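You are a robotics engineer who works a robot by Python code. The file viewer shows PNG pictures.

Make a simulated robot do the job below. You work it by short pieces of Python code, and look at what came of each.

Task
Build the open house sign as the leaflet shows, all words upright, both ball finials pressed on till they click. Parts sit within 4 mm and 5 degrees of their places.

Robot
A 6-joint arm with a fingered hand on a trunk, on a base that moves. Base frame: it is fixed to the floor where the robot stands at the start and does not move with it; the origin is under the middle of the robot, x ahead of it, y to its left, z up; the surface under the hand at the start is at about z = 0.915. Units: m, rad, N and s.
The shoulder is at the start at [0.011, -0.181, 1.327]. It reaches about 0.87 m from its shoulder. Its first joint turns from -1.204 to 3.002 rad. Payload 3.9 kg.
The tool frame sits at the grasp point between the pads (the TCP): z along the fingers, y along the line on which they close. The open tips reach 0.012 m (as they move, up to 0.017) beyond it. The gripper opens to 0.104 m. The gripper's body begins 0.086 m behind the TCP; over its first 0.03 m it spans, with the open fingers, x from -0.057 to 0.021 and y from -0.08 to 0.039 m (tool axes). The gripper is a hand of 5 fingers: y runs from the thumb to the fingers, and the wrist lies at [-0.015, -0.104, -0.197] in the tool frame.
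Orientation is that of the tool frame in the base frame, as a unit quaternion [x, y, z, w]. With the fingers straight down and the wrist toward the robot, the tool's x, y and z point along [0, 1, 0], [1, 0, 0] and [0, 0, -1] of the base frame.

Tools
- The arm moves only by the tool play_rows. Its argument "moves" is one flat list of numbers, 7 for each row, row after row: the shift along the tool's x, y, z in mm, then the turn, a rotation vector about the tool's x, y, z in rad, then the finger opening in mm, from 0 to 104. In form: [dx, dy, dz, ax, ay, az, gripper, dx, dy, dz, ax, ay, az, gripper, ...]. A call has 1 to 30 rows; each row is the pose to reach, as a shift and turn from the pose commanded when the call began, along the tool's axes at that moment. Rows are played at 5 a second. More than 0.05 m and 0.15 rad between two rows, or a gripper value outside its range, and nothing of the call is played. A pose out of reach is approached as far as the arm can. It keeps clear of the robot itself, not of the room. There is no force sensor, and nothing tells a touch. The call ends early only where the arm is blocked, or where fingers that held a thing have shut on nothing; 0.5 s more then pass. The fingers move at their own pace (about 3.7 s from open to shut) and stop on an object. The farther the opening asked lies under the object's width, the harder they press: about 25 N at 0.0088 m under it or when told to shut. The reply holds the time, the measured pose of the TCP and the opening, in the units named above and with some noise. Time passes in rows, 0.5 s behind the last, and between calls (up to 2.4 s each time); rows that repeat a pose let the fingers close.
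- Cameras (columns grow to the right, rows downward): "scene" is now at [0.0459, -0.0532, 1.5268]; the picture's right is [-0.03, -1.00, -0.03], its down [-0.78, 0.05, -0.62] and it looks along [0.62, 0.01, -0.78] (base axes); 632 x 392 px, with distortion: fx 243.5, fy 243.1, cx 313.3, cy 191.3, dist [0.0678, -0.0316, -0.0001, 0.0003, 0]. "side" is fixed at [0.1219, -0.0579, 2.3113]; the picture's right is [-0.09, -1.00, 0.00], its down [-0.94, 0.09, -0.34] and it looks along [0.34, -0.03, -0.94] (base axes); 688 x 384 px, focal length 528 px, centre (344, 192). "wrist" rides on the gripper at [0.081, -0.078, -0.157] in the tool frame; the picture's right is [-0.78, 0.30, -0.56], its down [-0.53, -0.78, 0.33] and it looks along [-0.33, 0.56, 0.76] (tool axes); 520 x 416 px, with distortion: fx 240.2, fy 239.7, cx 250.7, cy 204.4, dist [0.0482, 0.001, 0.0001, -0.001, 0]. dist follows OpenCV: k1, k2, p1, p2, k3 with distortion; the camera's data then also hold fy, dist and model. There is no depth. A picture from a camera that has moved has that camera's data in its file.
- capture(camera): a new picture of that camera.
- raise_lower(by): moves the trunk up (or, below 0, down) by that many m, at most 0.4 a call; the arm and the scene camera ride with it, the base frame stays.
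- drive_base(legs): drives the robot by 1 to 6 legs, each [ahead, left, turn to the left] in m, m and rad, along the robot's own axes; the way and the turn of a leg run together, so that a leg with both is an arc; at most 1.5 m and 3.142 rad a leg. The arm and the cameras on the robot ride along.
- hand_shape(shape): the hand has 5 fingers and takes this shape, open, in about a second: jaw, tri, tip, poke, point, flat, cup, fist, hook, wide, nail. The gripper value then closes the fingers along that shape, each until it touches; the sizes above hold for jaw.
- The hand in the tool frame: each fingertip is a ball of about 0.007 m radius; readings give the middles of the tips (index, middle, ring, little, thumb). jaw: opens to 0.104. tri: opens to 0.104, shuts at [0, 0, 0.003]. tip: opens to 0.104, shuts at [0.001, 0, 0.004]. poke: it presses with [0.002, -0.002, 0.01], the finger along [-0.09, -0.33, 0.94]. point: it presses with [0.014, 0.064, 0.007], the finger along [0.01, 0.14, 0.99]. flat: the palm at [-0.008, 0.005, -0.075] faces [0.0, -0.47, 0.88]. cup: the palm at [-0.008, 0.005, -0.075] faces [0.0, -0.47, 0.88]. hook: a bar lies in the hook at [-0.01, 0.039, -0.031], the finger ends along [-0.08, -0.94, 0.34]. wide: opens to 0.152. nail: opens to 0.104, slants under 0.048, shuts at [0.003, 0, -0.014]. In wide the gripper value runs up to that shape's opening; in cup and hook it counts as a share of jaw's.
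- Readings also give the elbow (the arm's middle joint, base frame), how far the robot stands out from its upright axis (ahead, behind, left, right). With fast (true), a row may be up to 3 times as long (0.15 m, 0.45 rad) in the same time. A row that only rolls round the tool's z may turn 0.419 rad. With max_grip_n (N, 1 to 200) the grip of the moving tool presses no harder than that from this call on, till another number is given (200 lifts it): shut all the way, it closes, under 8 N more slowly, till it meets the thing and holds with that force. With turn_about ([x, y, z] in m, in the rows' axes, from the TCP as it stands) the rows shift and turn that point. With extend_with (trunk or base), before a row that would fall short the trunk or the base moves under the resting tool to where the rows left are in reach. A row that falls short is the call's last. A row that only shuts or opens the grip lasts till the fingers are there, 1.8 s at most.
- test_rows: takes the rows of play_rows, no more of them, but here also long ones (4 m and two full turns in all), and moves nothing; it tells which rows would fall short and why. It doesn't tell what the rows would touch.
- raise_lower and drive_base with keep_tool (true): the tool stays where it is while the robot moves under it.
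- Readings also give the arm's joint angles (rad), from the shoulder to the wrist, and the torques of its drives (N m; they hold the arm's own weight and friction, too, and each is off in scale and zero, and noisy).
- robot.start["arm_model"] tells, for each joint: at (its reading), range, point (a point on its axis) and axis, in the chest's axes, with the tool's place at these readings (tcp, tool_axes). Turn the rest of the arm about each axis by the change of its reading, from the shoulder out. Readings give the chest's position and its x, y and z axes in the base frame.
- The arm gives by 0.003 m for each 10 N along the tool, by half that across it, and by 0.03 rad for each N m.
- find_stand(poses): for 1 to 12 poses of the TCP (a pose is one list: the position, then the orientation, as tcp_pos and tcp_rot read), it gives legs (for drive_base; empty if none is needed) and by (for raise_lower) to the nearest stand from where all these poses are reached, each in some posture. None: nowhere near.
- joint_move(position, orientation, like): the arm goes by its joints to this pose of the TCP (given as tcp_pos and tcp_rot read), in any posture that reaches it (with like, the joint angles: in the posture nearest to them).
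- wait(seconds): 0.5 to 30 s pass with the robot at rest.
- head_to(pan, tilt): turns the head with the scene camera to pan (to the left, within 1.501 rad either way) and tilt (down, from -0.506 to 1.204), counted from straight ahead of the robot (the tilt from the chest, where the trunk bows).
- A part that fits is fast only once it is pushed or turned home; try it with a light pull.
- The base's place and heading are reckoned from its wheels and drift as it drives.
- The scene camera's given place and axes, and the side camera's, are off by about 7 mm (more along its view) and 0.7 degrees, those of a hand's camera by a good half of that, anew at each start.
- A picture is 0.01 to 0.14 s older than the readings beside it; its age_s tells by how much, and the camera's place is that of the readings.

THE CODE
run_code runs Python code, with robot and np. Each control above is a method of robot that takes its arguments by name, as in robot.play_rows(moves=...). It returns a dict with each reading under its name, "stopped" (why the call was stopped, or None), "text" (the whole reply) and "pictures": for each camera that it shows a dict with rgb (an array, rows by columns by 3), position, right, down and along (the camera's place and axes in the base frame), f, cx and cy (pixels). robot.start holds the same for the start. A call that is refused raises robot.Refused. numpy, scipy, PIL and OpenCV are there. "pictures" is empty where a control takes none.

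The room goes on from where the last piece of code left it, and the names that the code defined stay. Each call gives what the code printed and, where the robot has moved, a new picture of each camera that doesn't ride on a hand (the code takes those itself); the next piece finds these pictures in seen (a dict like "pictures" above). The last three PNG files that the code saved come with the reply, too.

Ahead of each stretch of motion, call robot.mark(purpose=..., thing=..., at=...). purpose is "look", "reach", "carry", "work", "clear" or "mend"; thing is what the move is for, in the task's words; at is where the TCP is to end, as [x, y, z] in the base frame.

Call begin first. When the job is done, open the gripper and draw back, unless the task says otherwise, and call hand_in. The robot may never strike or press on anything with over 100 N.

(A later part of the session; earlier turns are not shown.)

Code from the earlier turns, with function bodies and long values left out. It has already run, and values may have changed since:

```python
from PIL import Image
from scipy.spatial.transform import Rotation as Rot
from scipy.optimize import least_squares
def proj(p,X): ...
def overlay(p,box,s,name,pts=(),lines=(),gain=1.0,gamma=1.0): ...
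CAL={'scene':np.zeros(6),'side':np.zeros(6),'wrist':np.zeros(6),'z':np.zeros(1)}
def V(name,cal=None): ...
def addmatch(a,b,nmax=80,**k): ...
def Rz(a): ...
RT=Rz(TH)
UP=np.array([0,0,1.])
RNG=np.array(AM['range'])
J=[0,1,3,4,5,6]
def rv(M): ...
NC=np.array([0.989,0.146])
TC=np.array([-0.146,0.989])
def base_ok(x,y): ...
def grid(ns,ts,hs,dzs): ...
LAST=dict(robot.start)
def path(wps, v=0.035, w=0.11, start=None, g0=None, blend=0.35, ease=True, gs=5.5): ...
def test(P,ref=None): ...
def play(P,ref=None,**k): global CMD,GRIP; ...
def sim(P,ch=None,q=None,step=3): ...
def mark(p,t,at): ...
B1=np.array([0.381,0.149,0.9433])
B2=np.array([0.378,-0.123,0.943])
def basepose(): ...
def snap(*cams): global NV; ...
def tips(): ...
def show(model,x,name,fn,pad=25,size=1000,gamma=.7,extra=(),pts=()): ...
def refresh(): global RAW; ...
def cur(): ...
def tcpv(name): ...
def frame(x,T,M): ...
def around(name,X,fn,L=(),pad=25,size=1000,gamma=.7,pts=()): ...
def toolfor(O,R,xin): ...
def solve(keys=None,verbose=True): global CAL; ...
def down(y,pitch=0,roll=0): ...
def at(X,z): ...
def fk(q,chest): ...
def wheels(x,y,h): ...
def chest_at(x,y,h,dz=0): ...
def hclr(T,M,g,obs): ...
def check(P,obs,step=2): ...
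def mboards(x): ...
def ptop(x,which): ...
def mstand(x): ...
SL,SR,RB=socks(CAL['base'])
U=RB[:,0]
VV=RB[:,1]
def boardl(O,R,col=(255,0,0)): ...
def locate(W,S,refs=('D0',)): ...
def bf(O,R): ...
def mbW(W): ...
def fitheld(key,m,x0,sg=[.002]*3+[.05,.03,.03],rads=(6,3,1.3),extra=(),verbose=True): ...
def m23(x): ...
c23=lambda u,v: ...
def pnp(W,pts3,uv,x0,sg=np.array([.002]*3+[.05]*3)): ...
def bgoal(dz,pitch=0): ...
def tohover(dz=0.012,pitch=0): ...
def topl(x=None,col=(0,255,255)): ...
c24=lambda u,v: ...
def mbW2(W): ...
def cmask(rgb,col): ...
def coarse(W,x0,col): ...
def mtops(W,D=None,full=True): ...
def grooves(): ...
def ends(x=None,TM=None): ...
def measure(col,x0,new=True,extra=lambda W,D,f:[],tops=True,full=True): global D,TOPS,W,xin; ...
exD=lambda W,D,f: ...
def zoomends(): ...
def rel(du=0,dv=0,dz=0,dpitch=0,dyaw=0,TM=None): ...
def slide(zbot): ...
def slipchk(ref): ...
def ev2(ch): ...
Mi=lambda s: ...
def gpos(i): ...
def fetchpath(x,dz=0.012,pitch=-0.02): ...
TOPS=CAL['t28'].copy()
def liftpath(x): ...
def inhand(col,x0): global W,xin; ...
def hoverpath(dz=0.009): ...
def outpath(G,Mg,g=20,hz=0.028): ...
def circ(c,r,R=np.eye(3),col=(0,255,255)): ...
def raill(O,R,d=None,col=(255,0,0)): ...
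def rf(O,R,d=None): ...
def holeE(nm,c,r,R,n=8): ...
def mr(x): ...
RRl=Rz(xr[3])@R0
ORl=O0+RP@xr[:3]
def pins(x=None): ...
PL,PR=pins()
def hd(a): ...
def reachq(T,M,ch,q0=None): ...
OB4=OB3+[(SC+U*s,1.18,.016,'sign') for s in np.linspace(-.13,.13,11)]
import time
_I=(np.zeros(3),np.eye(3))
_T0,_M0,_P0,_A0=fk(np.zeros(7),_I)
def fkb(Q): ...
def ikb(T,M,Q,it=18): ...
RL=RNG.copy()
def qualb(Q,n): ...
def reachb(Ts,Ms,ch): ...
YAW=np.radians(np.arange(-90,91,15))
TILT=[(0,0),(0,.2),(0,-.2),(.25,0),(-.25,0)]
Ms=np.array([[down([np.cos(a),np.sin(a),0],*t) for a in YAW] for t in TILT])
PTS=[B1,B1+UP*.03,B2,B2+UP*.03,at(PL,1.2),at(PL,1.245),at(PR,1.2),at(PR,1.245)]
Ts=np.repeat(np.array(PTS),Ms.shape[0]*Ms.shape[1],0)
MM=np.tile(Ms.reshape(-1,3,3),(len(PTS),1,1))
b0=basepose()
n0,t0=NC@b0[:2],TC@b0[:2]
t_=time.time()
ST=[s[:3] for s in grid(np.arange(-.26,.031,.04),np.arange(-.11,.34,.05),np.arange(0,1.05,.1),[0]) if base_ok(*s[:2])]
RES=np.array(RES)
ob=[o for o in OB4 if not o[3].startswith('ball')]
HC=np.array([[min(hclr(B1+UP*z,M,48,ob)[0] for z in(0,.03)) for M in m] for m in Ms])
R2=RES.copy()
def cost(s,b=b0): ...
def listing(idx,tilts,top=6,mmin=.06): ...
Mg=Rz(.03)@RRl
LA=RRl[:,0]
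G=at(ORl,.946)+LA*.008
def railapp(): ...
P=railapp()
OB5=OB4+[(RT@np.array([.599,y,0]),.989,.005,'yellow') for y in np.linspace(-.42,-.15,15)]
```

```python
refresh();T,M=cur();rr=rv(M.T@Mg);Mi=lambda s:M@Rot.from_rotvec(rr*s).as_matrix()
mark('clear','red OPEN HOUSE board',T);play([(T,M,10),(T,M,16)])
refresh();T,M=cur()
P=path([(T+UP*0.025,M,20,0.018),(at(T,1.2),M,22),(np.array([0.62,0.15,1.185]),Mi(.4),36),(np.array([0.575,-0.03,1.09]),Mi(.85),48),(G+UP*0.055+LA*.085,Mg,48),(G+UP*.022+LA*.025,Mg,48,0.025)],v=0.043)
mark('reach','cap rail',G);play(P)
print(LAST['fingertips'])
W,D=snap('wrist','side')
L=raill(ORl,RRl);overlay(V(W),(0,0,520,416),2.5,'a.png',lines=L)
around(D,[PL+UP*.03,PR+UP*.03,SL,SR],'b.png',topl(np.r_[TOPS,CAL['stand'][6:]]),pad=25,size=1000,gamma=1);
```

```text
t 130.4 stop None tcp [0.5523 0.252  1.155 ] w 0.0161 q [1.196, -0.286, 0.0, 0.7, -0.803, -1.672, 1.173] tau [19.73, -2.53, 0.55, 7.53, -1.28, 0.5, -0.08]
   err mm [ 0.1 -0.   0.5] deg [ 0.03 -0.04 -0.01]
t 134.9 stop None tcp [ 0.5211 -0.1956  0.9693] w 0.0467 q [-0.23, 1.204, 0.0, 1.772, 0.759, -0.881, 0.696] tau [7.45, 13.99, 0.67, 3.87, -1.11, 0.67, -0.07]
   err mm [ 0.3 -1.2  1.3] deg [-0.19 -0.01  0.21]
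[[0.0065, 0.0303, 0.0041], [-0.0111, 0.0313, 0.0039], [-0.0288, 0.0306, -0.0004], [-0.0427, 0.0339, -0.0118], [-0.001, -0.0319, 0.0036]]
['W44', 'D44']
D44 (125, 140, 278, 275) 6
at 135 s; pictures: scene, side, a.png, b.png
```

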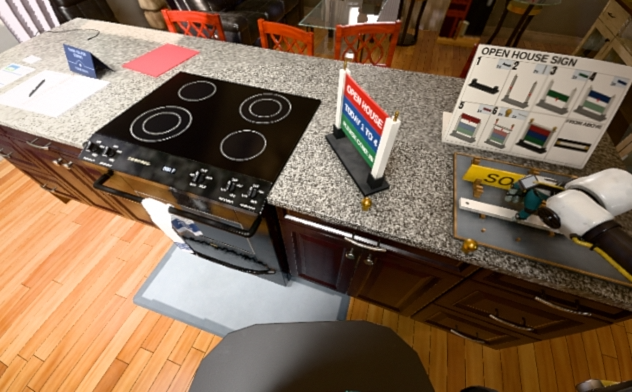

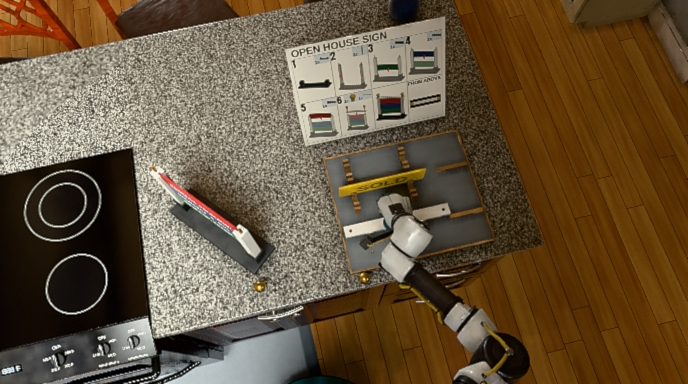

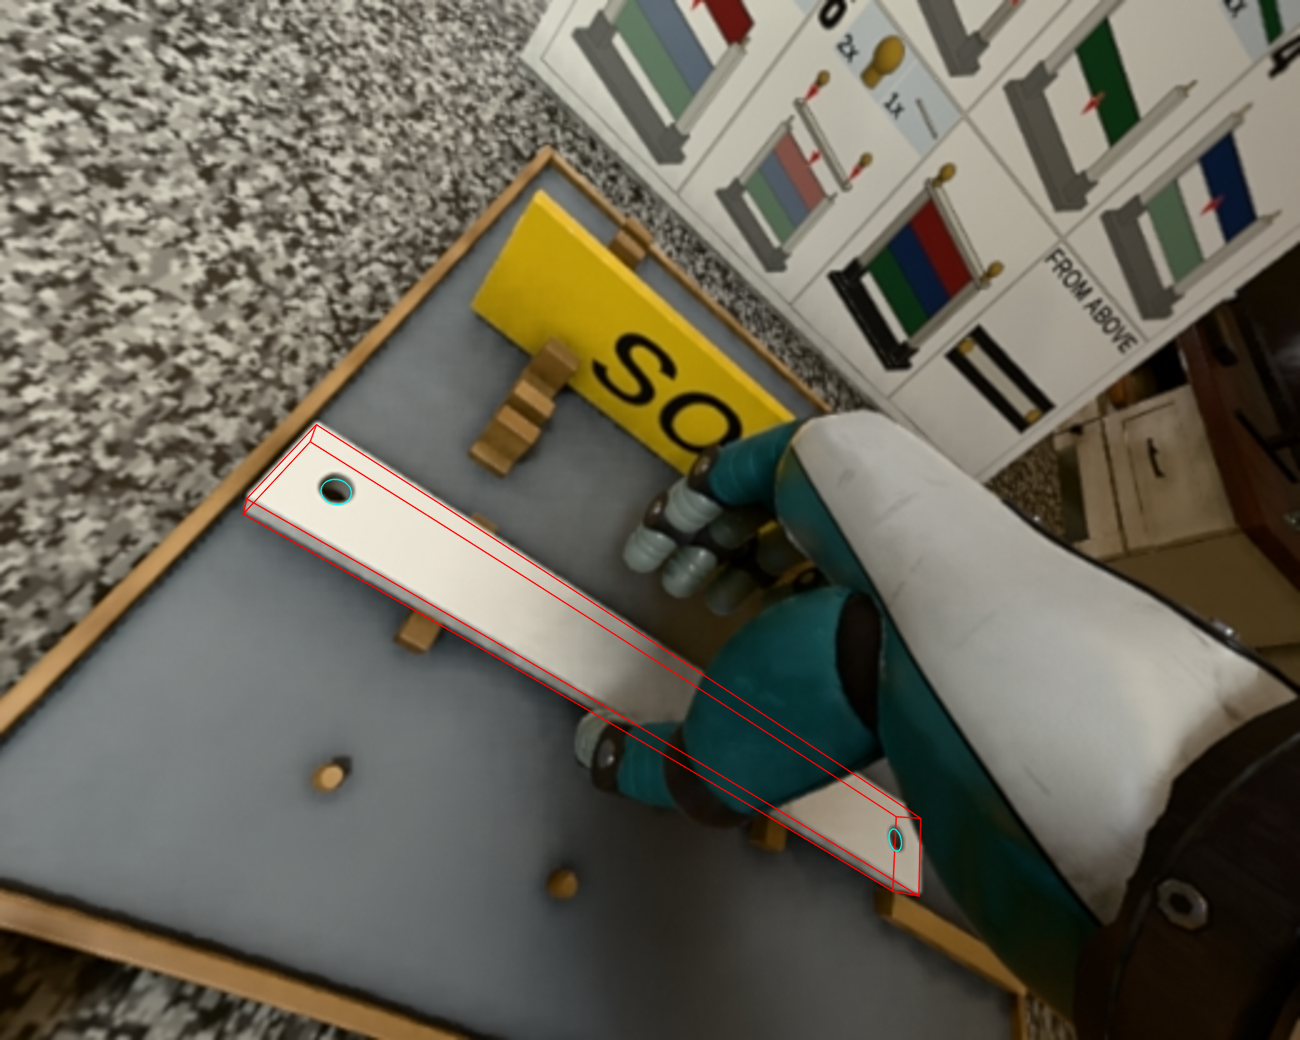

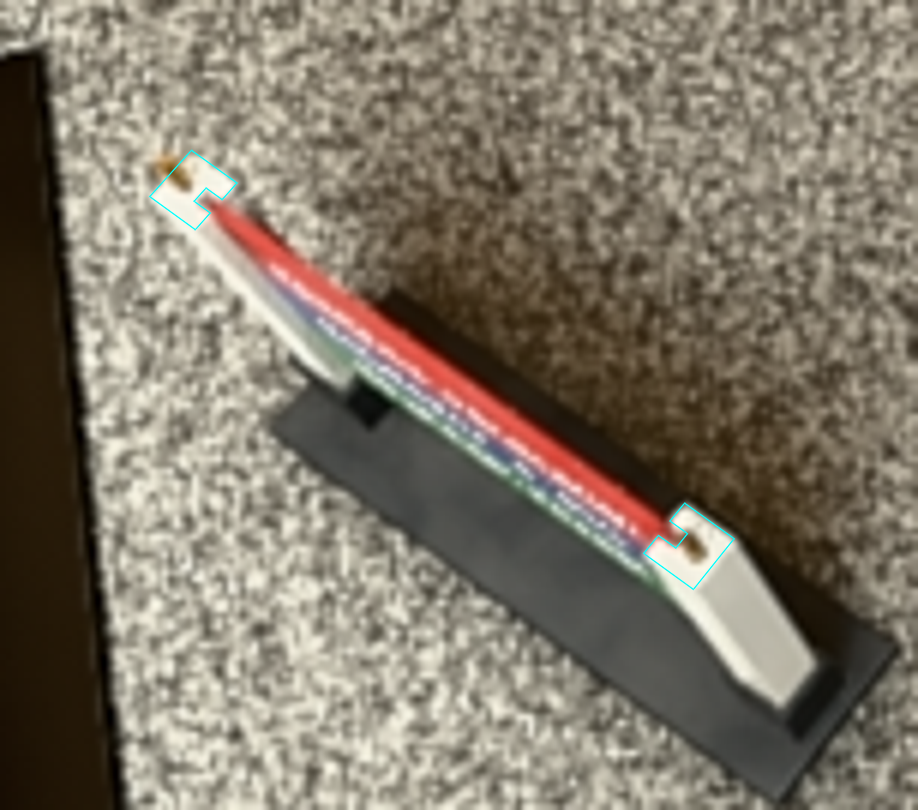

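```python
refresh();G=at(ORl,.9412)+LA*.004
mark('reach','cap rail',G)
P=path([(G,Mg,42,0.014)])+[(G,Mg,20)]
play(P,max_grip_n=12);print(LAST['fingertips'],tips())
W,=snap('wrist');L=raill(ORl,RRl);overlay(V(W),(40,110,440,416),3.4,'a.png',lines=L);
```

```text
t 137.5 stop None tcp [ 0.5253 -0.2229  0.9412] w 0.0247 q [-0.229, 1.157, 0.0, 1.669, 0.78, -0.812, 0.592] tau [7.17, 13.87, 0.82, 3.73, -1.13, 0.71, -0.12]
   err mm [ 0.5  0.3 -0. ] deg [-0.24  0.07  0.23]
[[0.0061, 0.0197, 0.0032], [-0.0111, 0.0196, 0.0032], [-0.0278, 0.018, -0.0007], [-0.0416, 0.0163, -0.0125], [0.0002, -0.0206, 0.0027]] [[ 0.5436 -0.2135  0.9379]
 [ 0.5465 -0.2304  0.938 ]
 [ 0.5478 -0.2472  0.942 ]
 [ 0.5485 -0.261   0.9538]
 [ 0.5049 -0.2262  0.9385]]
['W45']
at 138 s; pictures: scene, side, a.png
```

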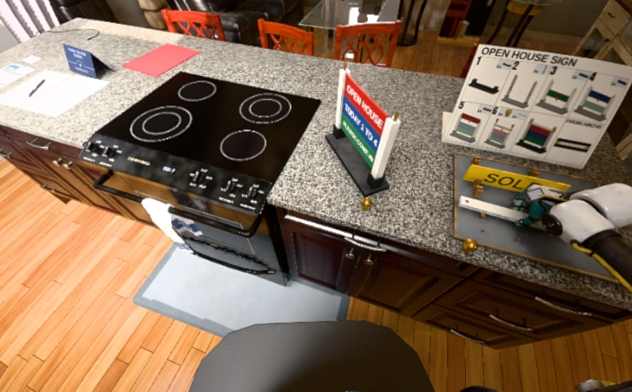

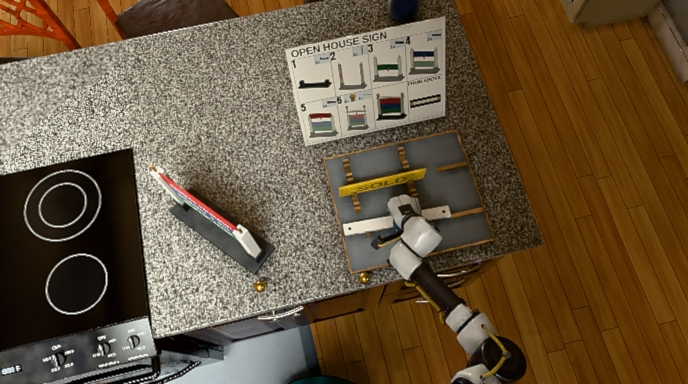

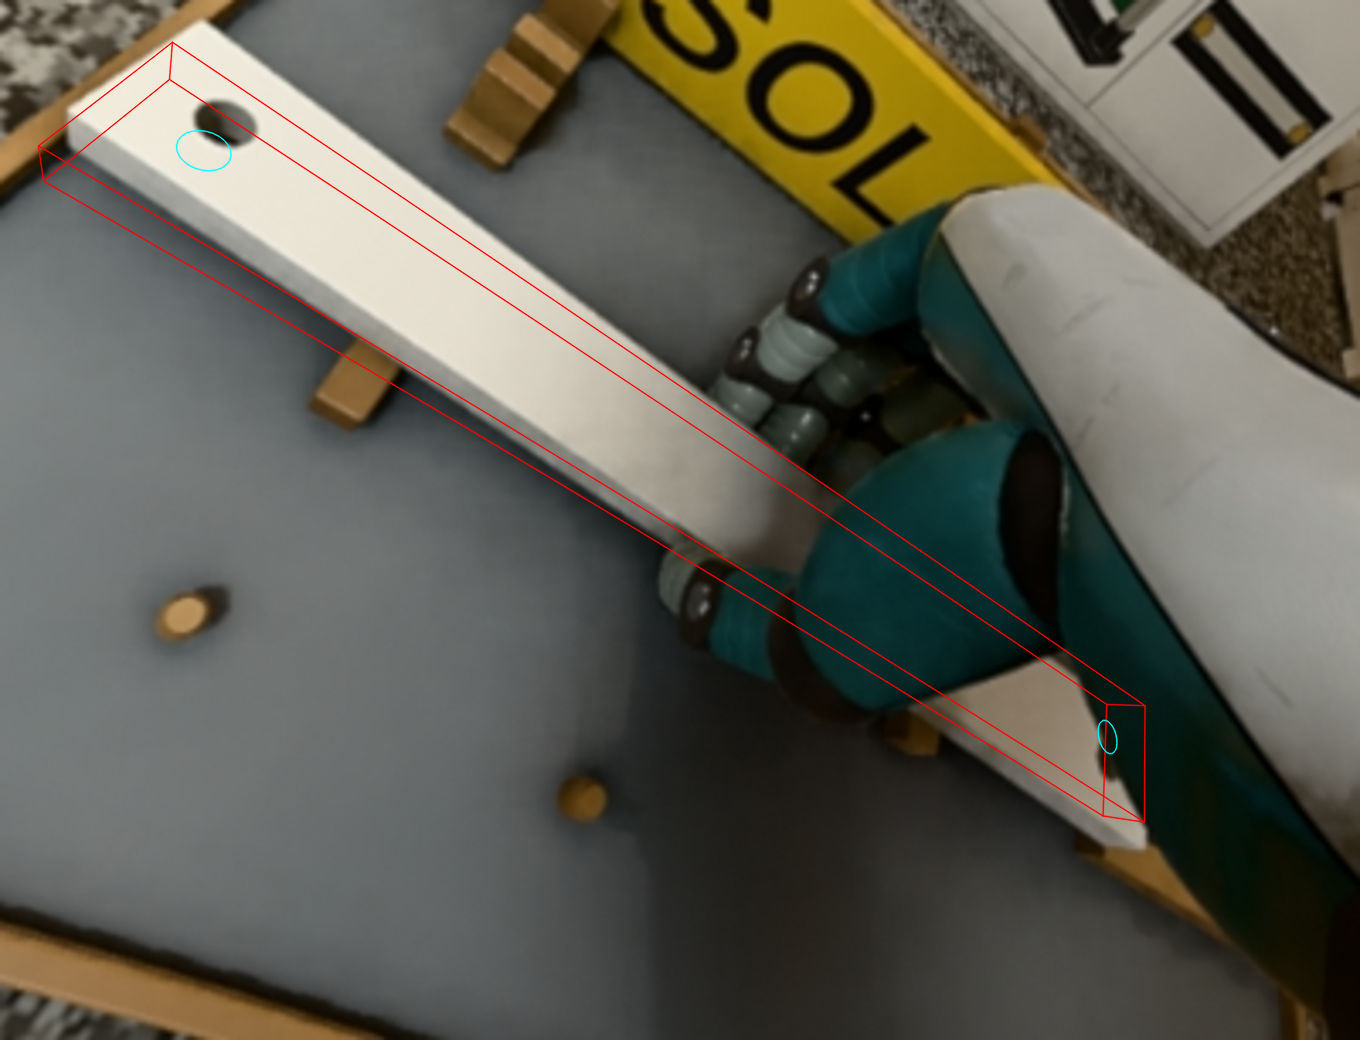

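```python
RD=[.2905,.0305,.0118];HS=.2586;HR=.0046
def mrW(W):
    def m(x):
        O,R=frame(x,*tcpv(W));f=rf(O,R)
        return [(W,f(1,1),f(.6,1)),(W,f(.6,1),f(.2,1)),(W,f(1,1),f(1,-1)),(W,f(1,-1,1),f(.6,-1,1)),(W,f(.6,-1,1),f(.15,-1,1)),(W,f(.9,-1),f(.15,-1)),(W,f(-.65,-1,1),f(-.97,-1,1)),(W,f(-.55,-1),f(-.95,-1))]+holeE(W,O+R[:,0]*HS/2,HR,R)
    return m
def px(b,s,*uv): return [np.array(b)+(np.array(u)+.5)/s-.5 for u in uv]
def railpnp(W,x0,obs):
    p=V(W);sg=np.array([.003]*3+[.08,.05,.1])
    def r_(y):
        f=rf(*frame(x0+y*sg,*tcpv(W)));return np.r_[np.concatenate([proj(p,f(*k))[0]-u for k,u in obs]),y]
    return x0+least_squares(r_,np.zeros(6)+.01).x*sg
u=px((40,110),3.4,(204,20),(67,113),(226,123),(1145,846))
x0=railpnp(W,np.array([-.004,0,-.003,0,0,.07]),list(zip([(1,1),(1,-1),(HS/RD[0],0),(-1,-1)],u)));print(x0)
xin=fitheld('h'+W[1:],mrW(W),x0,[.002]*3+[.06,.03,.03],rads=(2,1.2));show(mrW(W),xin,W,'a.png',size=1400,gamma=1)
def rgoal(dz,pitch=0):
    pl,pr=pins();u=pl-pr;u[2]=0;u/=np.linalg.norm(u);R=down(np.cross(u,UP),pitch);return (pl+pr)/2+UP*(dz+RD[2]),R
def railcarry():
    Th,Mh=toolfor(*rgoal(.04),xin);T,M=cur();rr=rv(M.T@Mh);Mi=lambda s:M@Rot.from_rotvec(rr*s).as_matrix()
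    return path([(T+UP*.016+LA*.008,M,20,.010),(T+UP*.058+LA*.085,M,20,.03),(np.array([0.575,-0.045,1.09]),Mi(.05),20),(np.array([0.655,0.06,1.19]),Mi(.45),20),(Th-VV*.085-U*.03+UP*.012,Mi(.85),20),(Th-VV*.03+UP*.008,Mh,20,.025)],v=.036,w=.09)
P=railcarry();check(P,OB5,2)
def railclr(P):
    o=[]
    for T,M,g in P:
        f=rf(*frame(xin,T,M));X=np.array([f(a,b,1) for a in np.linspace(-1,1,30) for b in(-1,0,1)]);best=(9,'')
        for c,top,ro,on in OB5: best=min(best,(round(float(np.hypot(np.maximum(0,np.linalg.norm(X[:,:2]-c[:2],axis=1)-ro),np.maximum(0,X[:,2]-top)).min()),3),on))
        o.append(best)
    print(o)
railclr(P)
sim(path([(*toolfor(*rgoal(.035),xin),20),(*toolfor(*rgoal(0),xin),20)],start=P[-1][:2]),q=sim(P,step=99),step=1);
```

```text
[-0.0036  0.0006 -0.0031 -0.0033 -0.0029  0.0817]

 h45 W45:-0.1 W45:-0.0 W45:-0.1 W45:0.2 W45:0.0 W45:-0.1 W45:-0.1 W45:0.1 W45:0.2 W45:0.2 W45:0.3 W45:0.6 W45:0.6 W45:0.2 W45:0.3 W45:0.4
h45 [-3.4  0.8 -1.1  9.4 13.1 80.3] +- [0.2 0.4 0.8 6.6 6.6 3. ]
W45 (34, 90, 391, 378) 3
0 [ 0.525 -0.222  0.944] [-0.21  1.14  0.    1.67  0.77 -0.83  0.59]  (0.079, 'palm-counter') (0.051, 'yellow', 14)
2 [ 0.523 -0.207  0.961] [-0.21  1.17  0.    1.73  0.76 -0.87  0.65]  (0.092, 'palm-yellow') (0.053, 'yellow', 6)
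4 [ 0.517 -0.159  0.988] [-0.08  1.06  0.    1.84  0.68 -1.08  0.66]  (0.108, 'palm-yellow') (0.063, 'yellow', 14)
6 [ 0.532 -0.111  1.026] [ 0.2   0.82  0.    1.84  0.55 -1.39  0.52]  (0.121, 'palm-yellow') (0.064, 'yellow', 8)
8 [ 0.562 -0.065  1.07 ] [ 0.5   0.59  0.    1.72  0.36 -1.59  0.37]  (0.115, 'cam-postR') (0.075, 'yellow', 4)
10 [ 0.594 -0.02   1.113] [ 0.75  0.39  0.    1.53  0.12 -1.67  0.31]  (0.095, 'cam-postR') (0.092, 'postR', 22)
12 [0.628 0.024 1.156] [ 0.99  0.24  0.    1.24 -0.13 -1.65  0.37]  (0.094, 'fore-postR') (0.117, 'postR', 22)
14 [0.646 0.072 1.193] [ 1.2   0.12  0.    0.94 -0.33 -1.59  0.52]  (0.085, 'fore0-postR') (0.133, 'postR', 18)
16 [0.618 0.131 1.215] [ 1.27 -0.03  0.    0.85 -0.52 -1.67  0.74]  (0.09, 'fore0-postR') (0.094, 'sign', 16)
18 [0.591 0.186 1.228] [ 1.36 -0.14  0.    0.67 -0.64 -1.71  0.97]  (0.104, 'palm-sign') (0.052, 'sign', 16)
20 [0.576 0.227 1.226] [ 1.46 -0.21  0.    0.44 -0.67 -1.69  1.17]  (0.096, 'palm-sign') (0.035, 'sign', 16)
21 [0.574 0.233 1.226] [ 1.48 -0.22  0.    0.38 -0.67 -1.68  1.21]  (0.096, 'palm-sign') (0.035, 'sign', 16)
22 rows: every row is in reach

[(0.081, 'yellow'), (0.081, 'yellow'), (0.082, 'yellow'), (0.083, 'yellow'), (0.084, 'yellow'), (0.079, 'yellow'), (0.069, 'yellow'), (0.067, 'yellow'), (0.077, 'yellow'), (0.089, 'postR'), (0.093, 'sign'), (0.099, 'sign'), (0.104, 'sign'), (0.109, 'sign'), (0.103, 'sign'), (0.086, 'sign'), (0.07, 'sign'), (0.051, 'postL'), (0.036, 'postL'), (0.025, 'postL'), (0.021, 'postL'), (0.02, 'postL')]
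0 [ 0.525 -0.222  0.944] [-0.21  1.14  0.    1.67  0.77 -0.83  0.59] m 0.84  elbow [ 0.13 -0.35  1.19]
21 [0.574 0.233 1.226] [ 1.48 -0.22  0.    0.38 -0.67 -1.68  1.21] m 0.18  elbow [0.23 0.13 1.33]
0 [0.562 0.243 1.219] [ 1.44 -0.25  0.    0.45 -0.69 -1.71  1.21] m 0.15  elbow [0.23 0.14 1.31]
1 [0.551 0.253 1.194] [ 1.36 -0.28  0.    0.53 -0.72 -1.72  1.22] m 0.12  elbow [0.22 0.14 1.29]
2 [0.551 0.253 1.178] [ 1.32 -0.28  0.    0.55 -0.73 -1.71  1.23] m 0.12  elbow [0.22 0.14 1.28]
at 138 s; pictures: scene, side, a.png
```

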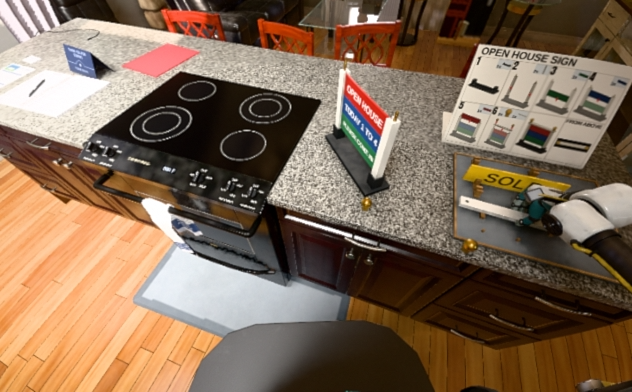

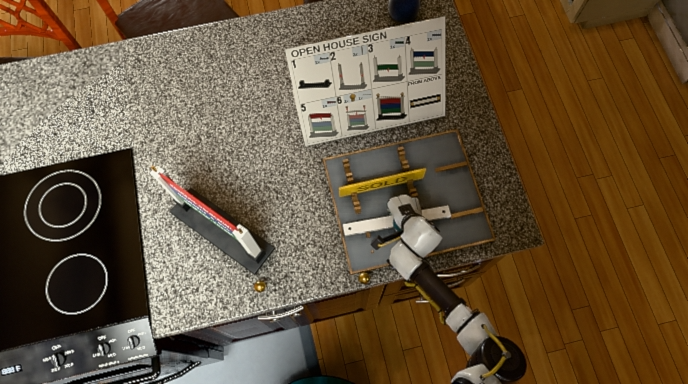

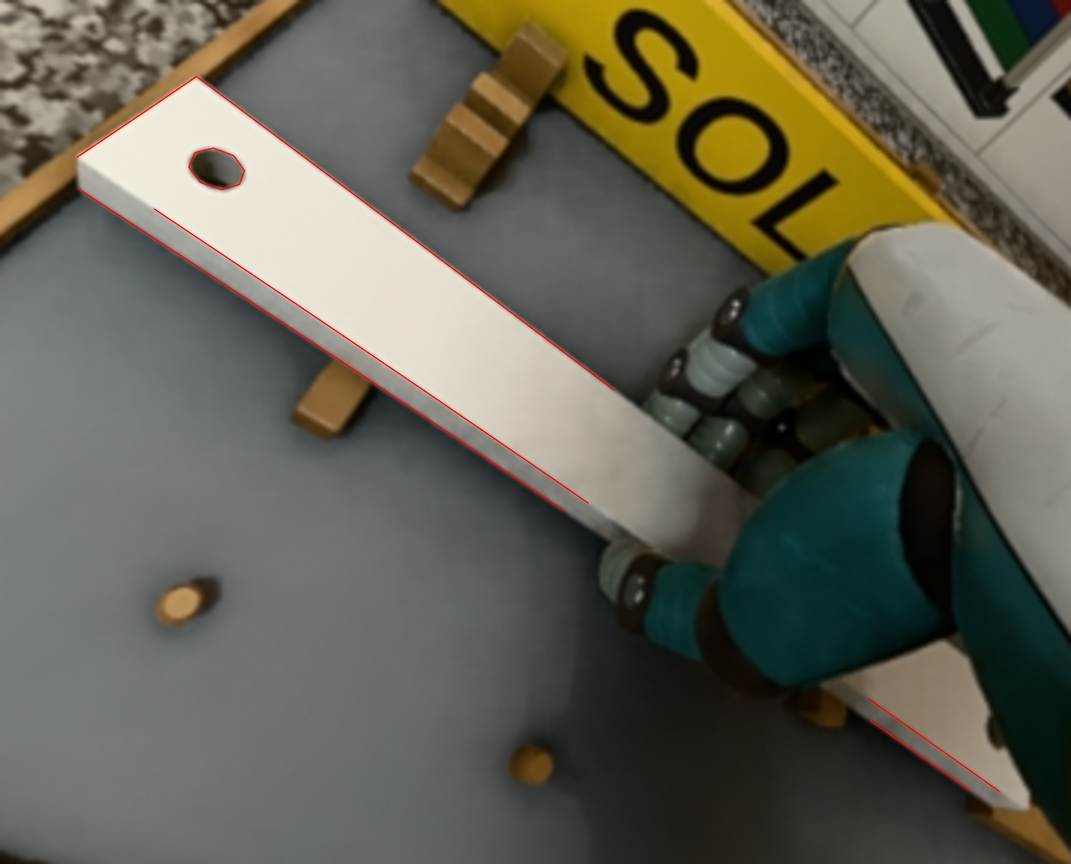

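```python
refresh();Th,Mh=toolfor(*rgoal(.04),xin);T,M=cur();rr=rv(M.T@Mh);Mi=lambda s:M@Rot.from_rotvec(rr*s).as_matrix()
P=path([(T+UP*.016+LA*.008,M,20,.010),(T+UP*.058+LA*.085,M,20,.03),(np.array([0.575,-0.045,1.09]),Mi(.05),20),(np.array([0.64,0.06,1.19]),Mi(.45),20),(Th-VV*.075-U*.035+UP*.012,Mi(.85),20),(Th-VV*.022-U*.008+UP*.006,Mh,20,.022)],v=.036,w=.09)
mark('carry','cap rail',toolfor(*rgoal(0),xin)[0]);play(P)
W,D,S=snap('wrist','side','scene')
addmatch(W,'W24',60,h=20,step=26,srch=8);solve(['v_'+W],False)
L=raill(*frame(xin,*cur()))+topl(np.r_[TOPS,CAL['stand'][6:]])+[circ(p_+UP*.026,.002) for p_ in pins()]
for nm,fn in((W,'a.png'),(D,'b.png'),(S,'c.png')):around(nm,np.vstack([l[0] for l in L]+[SL,SR]),fn,L,pad=12,size=1400,gamma=1)
```

```text
t 143.0 stop None tcp [0.5647 0.231  1.2271] w 0.0246 q [1.396, -0.229, 0.0, 0.578, -0.695, -1.768, 1.147] tau [20.85, -1.69, 0.53, 7.78, -1.51, 0.38, -0.18]
   err mm [ 2.3 -1.3  3.4] deg [ 0.3  -0.03 -0.27]
['W46', 'D46', 'S46']
Traceback (most recent call last):
  File "code118", line 5, in <module>
    addmatch(W,'W24',60,h=20,step=26,srch=8);solve(['v_'+W],False)
    ~~~~~~~~^^^^^^^^^^^^^^^^^^^^^^^^^^^^^^^^
  File "code10", line 14, in addmatch
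    m=clean(match(V(a),V(b),ZT(),**k))
            ~~~~~^^^^^^^^^^^^^^^^^^^^
  File "code8", line 25, in match
    Ga,ma=ra or rectg(pa,z);Gb,mb=rb or rectg(pb,z);out=[]
                ~~~~~^^^^^^
  File "code8", line 14, in rectg
    xs=np.arange(GX1,GX0,-RES);ys=np.arange(GY1,GY0,-RES)
ValueError: The truth value of an array with more than one element is ambiguous. Use a.any() or a.all()
at 143 s; pictures: scene, side
```

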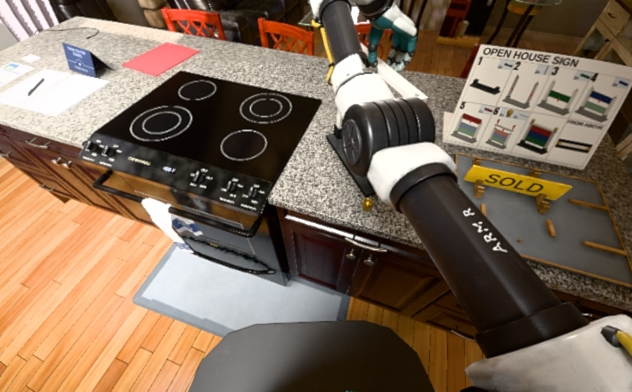

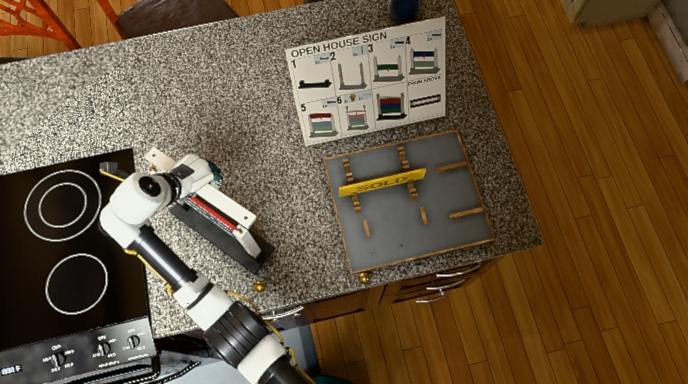

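```python
import linecache,re,types
REACH=RES
src={i:''.join(linecache.getlines('code%d'%i)) for i in range(1,119)}
for i,s_ in src.items():
    for l in s_.splitlines():
        if re.search(r'\bRES\s*=|,RES\s*=',l): print(i,l[:160])
new=['ST','PTS','Ms','Ts','MM','R2','HC','YAW','TILT','RL','RC','RD','HS','HR','R0','O0','LA','PL','PR','px','circ','rf','hd','cost','listing','ob','b0','n0','t0','mr','ch','pins','c','u','x_','t_','fL','fR','h','d','p','q','n','B','X','s','a','f','b','k','z','src','new','row','ims','im','nm','fn','cs','out']
def names(co):
    o=set(co.co_names)
    for c_ in co.co_consts:
        if isinstance(c_,types.CodeType):o|=names(c_)
    return o
for k_,f_ in list(globals().items()):
    if isinstance(f_,types.FunctionType) and f_.__code__.co_filename.startswith('code') and int(f_.__code__.co_filename[4:])<104:
        z_=names(f_.__code__)&set(new)
        if z_:print(k_,z_)
```

```text
8 GX0,GX1,GY0,GY1,RES=0.25,1.15,-0.68,0.62,0.001
112 RES=[]
112 RES=np.array(RES);print(RES.shape,time.time()-t_)
toC {'c'}
mheld {'px'}
mh {'px'}
mh8 {'px'}
mh8b {'px'}
heldL {'px'}
heldR {'px'}
coarse {'cost'}
at 143 s; pictures: none, as the robot has not moved
```

```python
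RES=0.001
addmatch(W,'W24',60,h=20,step=26,srch=8);solve(['v_'+W],False)
refresh();print(cur()[0],tcpv(W)[0],CAL['v_'+W]*1000)
L=raill(*frame(xin,*tcpv(W)))+topl(np.r_[TOPS,CAL['stand'][6:]])+[circ(p_+UP*.026,.002) for p_ in pins()]
for nm,fn in((W,'a.png'),(D,'b.png'),(S,'c.png')):around(nm,np.vstack([l[0] for l in L]+[SL,SR]),fn,L,pad=12,size=1400,gamma=1)
```

```text
W46 W24 229 shift [-1.3225  1.9458] [0.2043 0.4821]
[0.5647 0.231  1.2271] [0.5647 0.231  1.2271] [-0.4493  0.6635 -1.0512 -0.8914 -1.4766 -0.1949]
W46 (27, 102, 385, 374) 3
D46 (134, 132, 268, 262) 10
S46 (328, 29, 439, 186) 8
at 143 s; pictures: a.png, b.png, c.png
```

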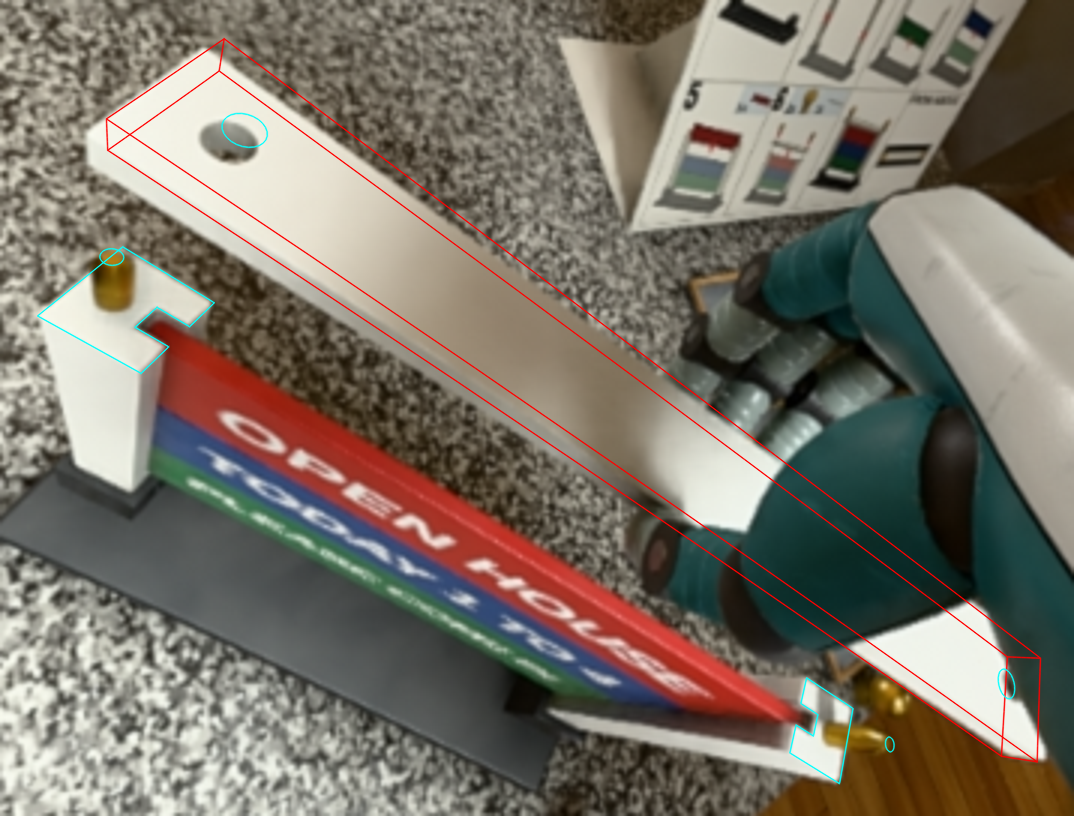

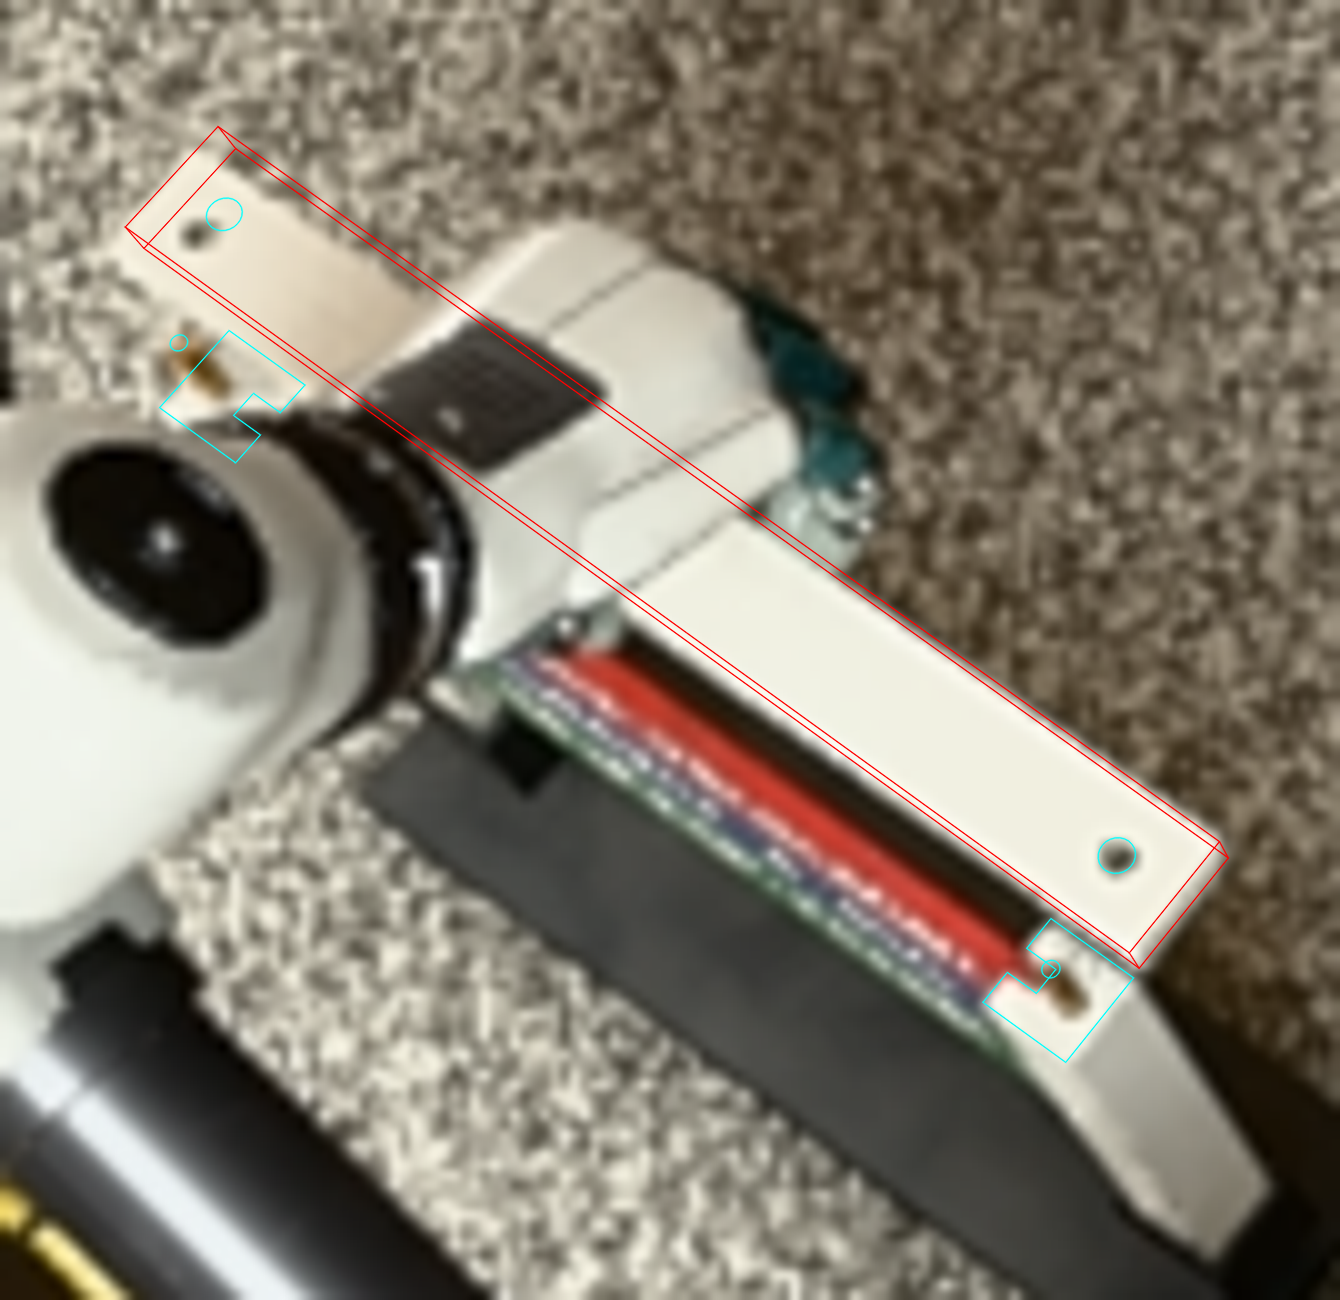

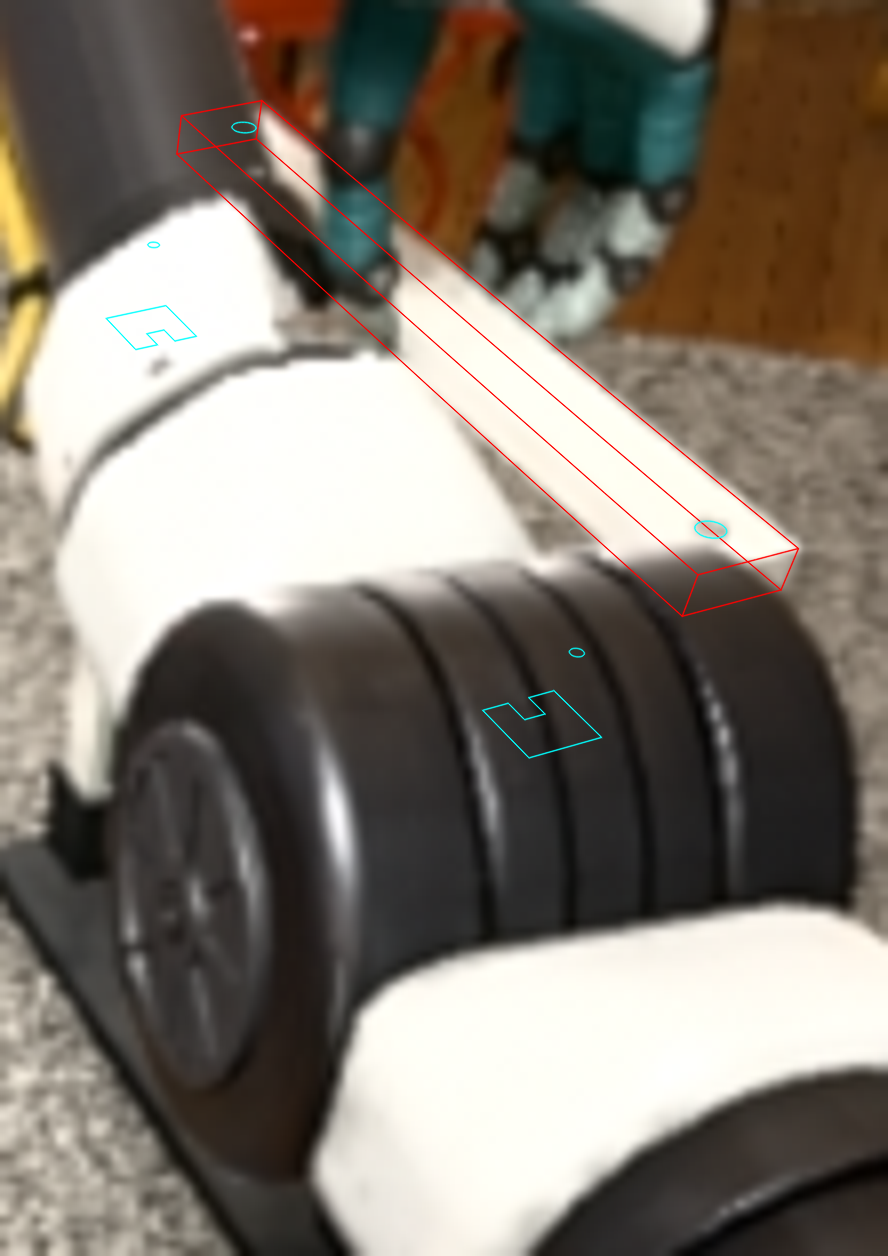

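```python
def railpnp2(W,x0,obs):
    sg=np.array([.002]*3+[.08,.05,.1])
    def r_(y):
        f=rf(*frame(x0+y*sg,*tcpv(W)));return np.r_[np.concatenate([(proj(V(n),f(*k))[0]-u)*2 for n,k,u in obs]),y]
    s=least_squares(r_,np.zeros(6)+.01);print(np.round(s.fun/2,1));return x0+s.x*sg
u=px((27,102),3,(205,47),(87,133),(229,141),(1040,762));v=px((134,132),10,(195,234),(1119,858));hh=HS/RD[0]
x0=railpnp2(W,xin,[(W,k,a) for k,a in zip([(1,1),(1,-1),(hh,0),(-1,-1)],u)]+[(D,(hh,0),v[0]),(D,(-hh,0),v[1])]);print(x0)
def mrWD(W,D):
    def m(x):
        O,R=frame(x,*tcpv(W));f=rf(O,R)
        return [(W,f(1,1),f(.6,1)),(W,f(.6,1),f(.2,1)),(W,f(.1,1),f(-.1,1)),(W,f(1,1),f(1,-1)),(W,f(1,-1,1),f(.6,-1,1)),(W,f(.6,-1,1),f(.15,-1,1)),(W,f(-.45,-1,1),f(-.97,-1,1))]+holeE(W,O+R[:,0]*HS/2,HR,R)+[(D,f(-.2,1),f(-1,1)),(D,f(-.2,-1),f(-.8,-1)),(D,f(-1,1,1),f(-1,-1,1))]
    return m
xin=fitheld('h'+W[1:],mrWD(W,D),x0,[.001]*3+[.05,.02,.02],rads=(1.5,1.0))
def mtop2(W):
    def m(x):
        x=np.r_[x,CAL['stand'][6:]];f=ptop(x,'L');g=ptop(x,'R')
        return [(W,f(1,1),f(1,.1)),(W,f(1,1),f(1,1,.06)),(W,f(1,1,.06),f(1,1,.18)),(W,f(.8,-1),f(-1,-1)),(W,f(-1,1,.01),f(-1,1,.1)),(W,g(-1,1,.005),g(-1,1,.06)),(W,g(-1,1,.06),g(-1,1,.18)),(W,g(-1,1),g(-1,.3)),(W,g(1,1,.005),g(1,1,.1))]
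    return m
TOPS0=TOPS.copy();TOPS=fitheld('t'+W[1:],mtop2(W),TOPS0,[.0005,.0005,.0003]*2,rads=(1.5,1.0))
def holes(TM=None):
    O,R=frame(xin,*(TM or cur()));f=rf(O,R);pl,pr=pins()
    print('hole bottoms vs pin tips: L',np.round((f(hh,0,1)-pl-UP*.026)@RB*1000,1),'R',np.round((f(-hh,0,1)-pr-UP*.026)@RB*1000,1),'roll deg %.1f'%np.degrees(R[:,2]@VV))
holes()
L=raill(*frame(xin,*tcpv(W)))+topl(np.r_[TOPS,CAL['stand'][6:]])+[circ(p_+UP*.026,.002) for p_ in pins()]+[circ(p_,.004) for p_ in pins()]
for nm,fn in((W,'a.png'),(D,'b.png')):around(nm,np.vstack([l[0] for l in L]),fn,L,pad=8,size=1500,gamma=1)
def zoompins(W,L=(),fn='c.png',h=35):
    ims=[]
    for g_ in pins():
        u=proj(V(W),g_+UP*.02)[0].astype(int);ims.append(overlay(V(W),(u[0]-h,u[1]-h,u[0]+h,u[1]+h),350//h,None,lines=L,gamma=1.1))
    Image.fromarray(np.hstack(ims)).save(fn)
zoompins(W,L)
```

```text
[ 0.4 -0.  -0.7 -0.1  0.3  0.3 -0.  -0.1  1.1 -0.5 -0.1 -0.2 -0.1 -0.7 -0.3  0.1  0.1 -0.1]
[-0.0038 -0.0019 -0.0024  0.0181  0.0203  0.0593]

 h46 W46:-0.3 W46:-0.1 W46:-0.2 W46:-0.1 W46:0.3 W46:0.3 W46:0.5 W46:0.1 W46:0.2 W46:0.6 W46:0.8 W46:0.5 W46:0.2 W46:0.4 W46:0.4 D46:-0.2 D46:-1.1 D46:0.1
h46 [-3.5 -1.9 -3.1 -8.4 11.9 59.5] +- [ 0.2  0.2  0.4 11.5  3.1  1.5]

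 t46 W46:0.2 W46:0.3 W46:0.3 W46:-0.4 W46:-0.1 W46:0.0 W46:-0.1 W46:0.1 W46:-0.0
t46 [-1.1 -0.  -0.3  0.4 -0.5 -0.3] +- [0.1 0.1 0.3 0.3 0.1 0.3]
hole bottoms vs pin tips: L [ -8.  -19.8  26. ] R [ -8.1 -23.9  25. ] roll deg -0.8
W46 (31, 108, 383, 370) 4
D46 (136, 137, 264, 245) 11
at 143 s; pictures: a.png, b.png, c.png
```

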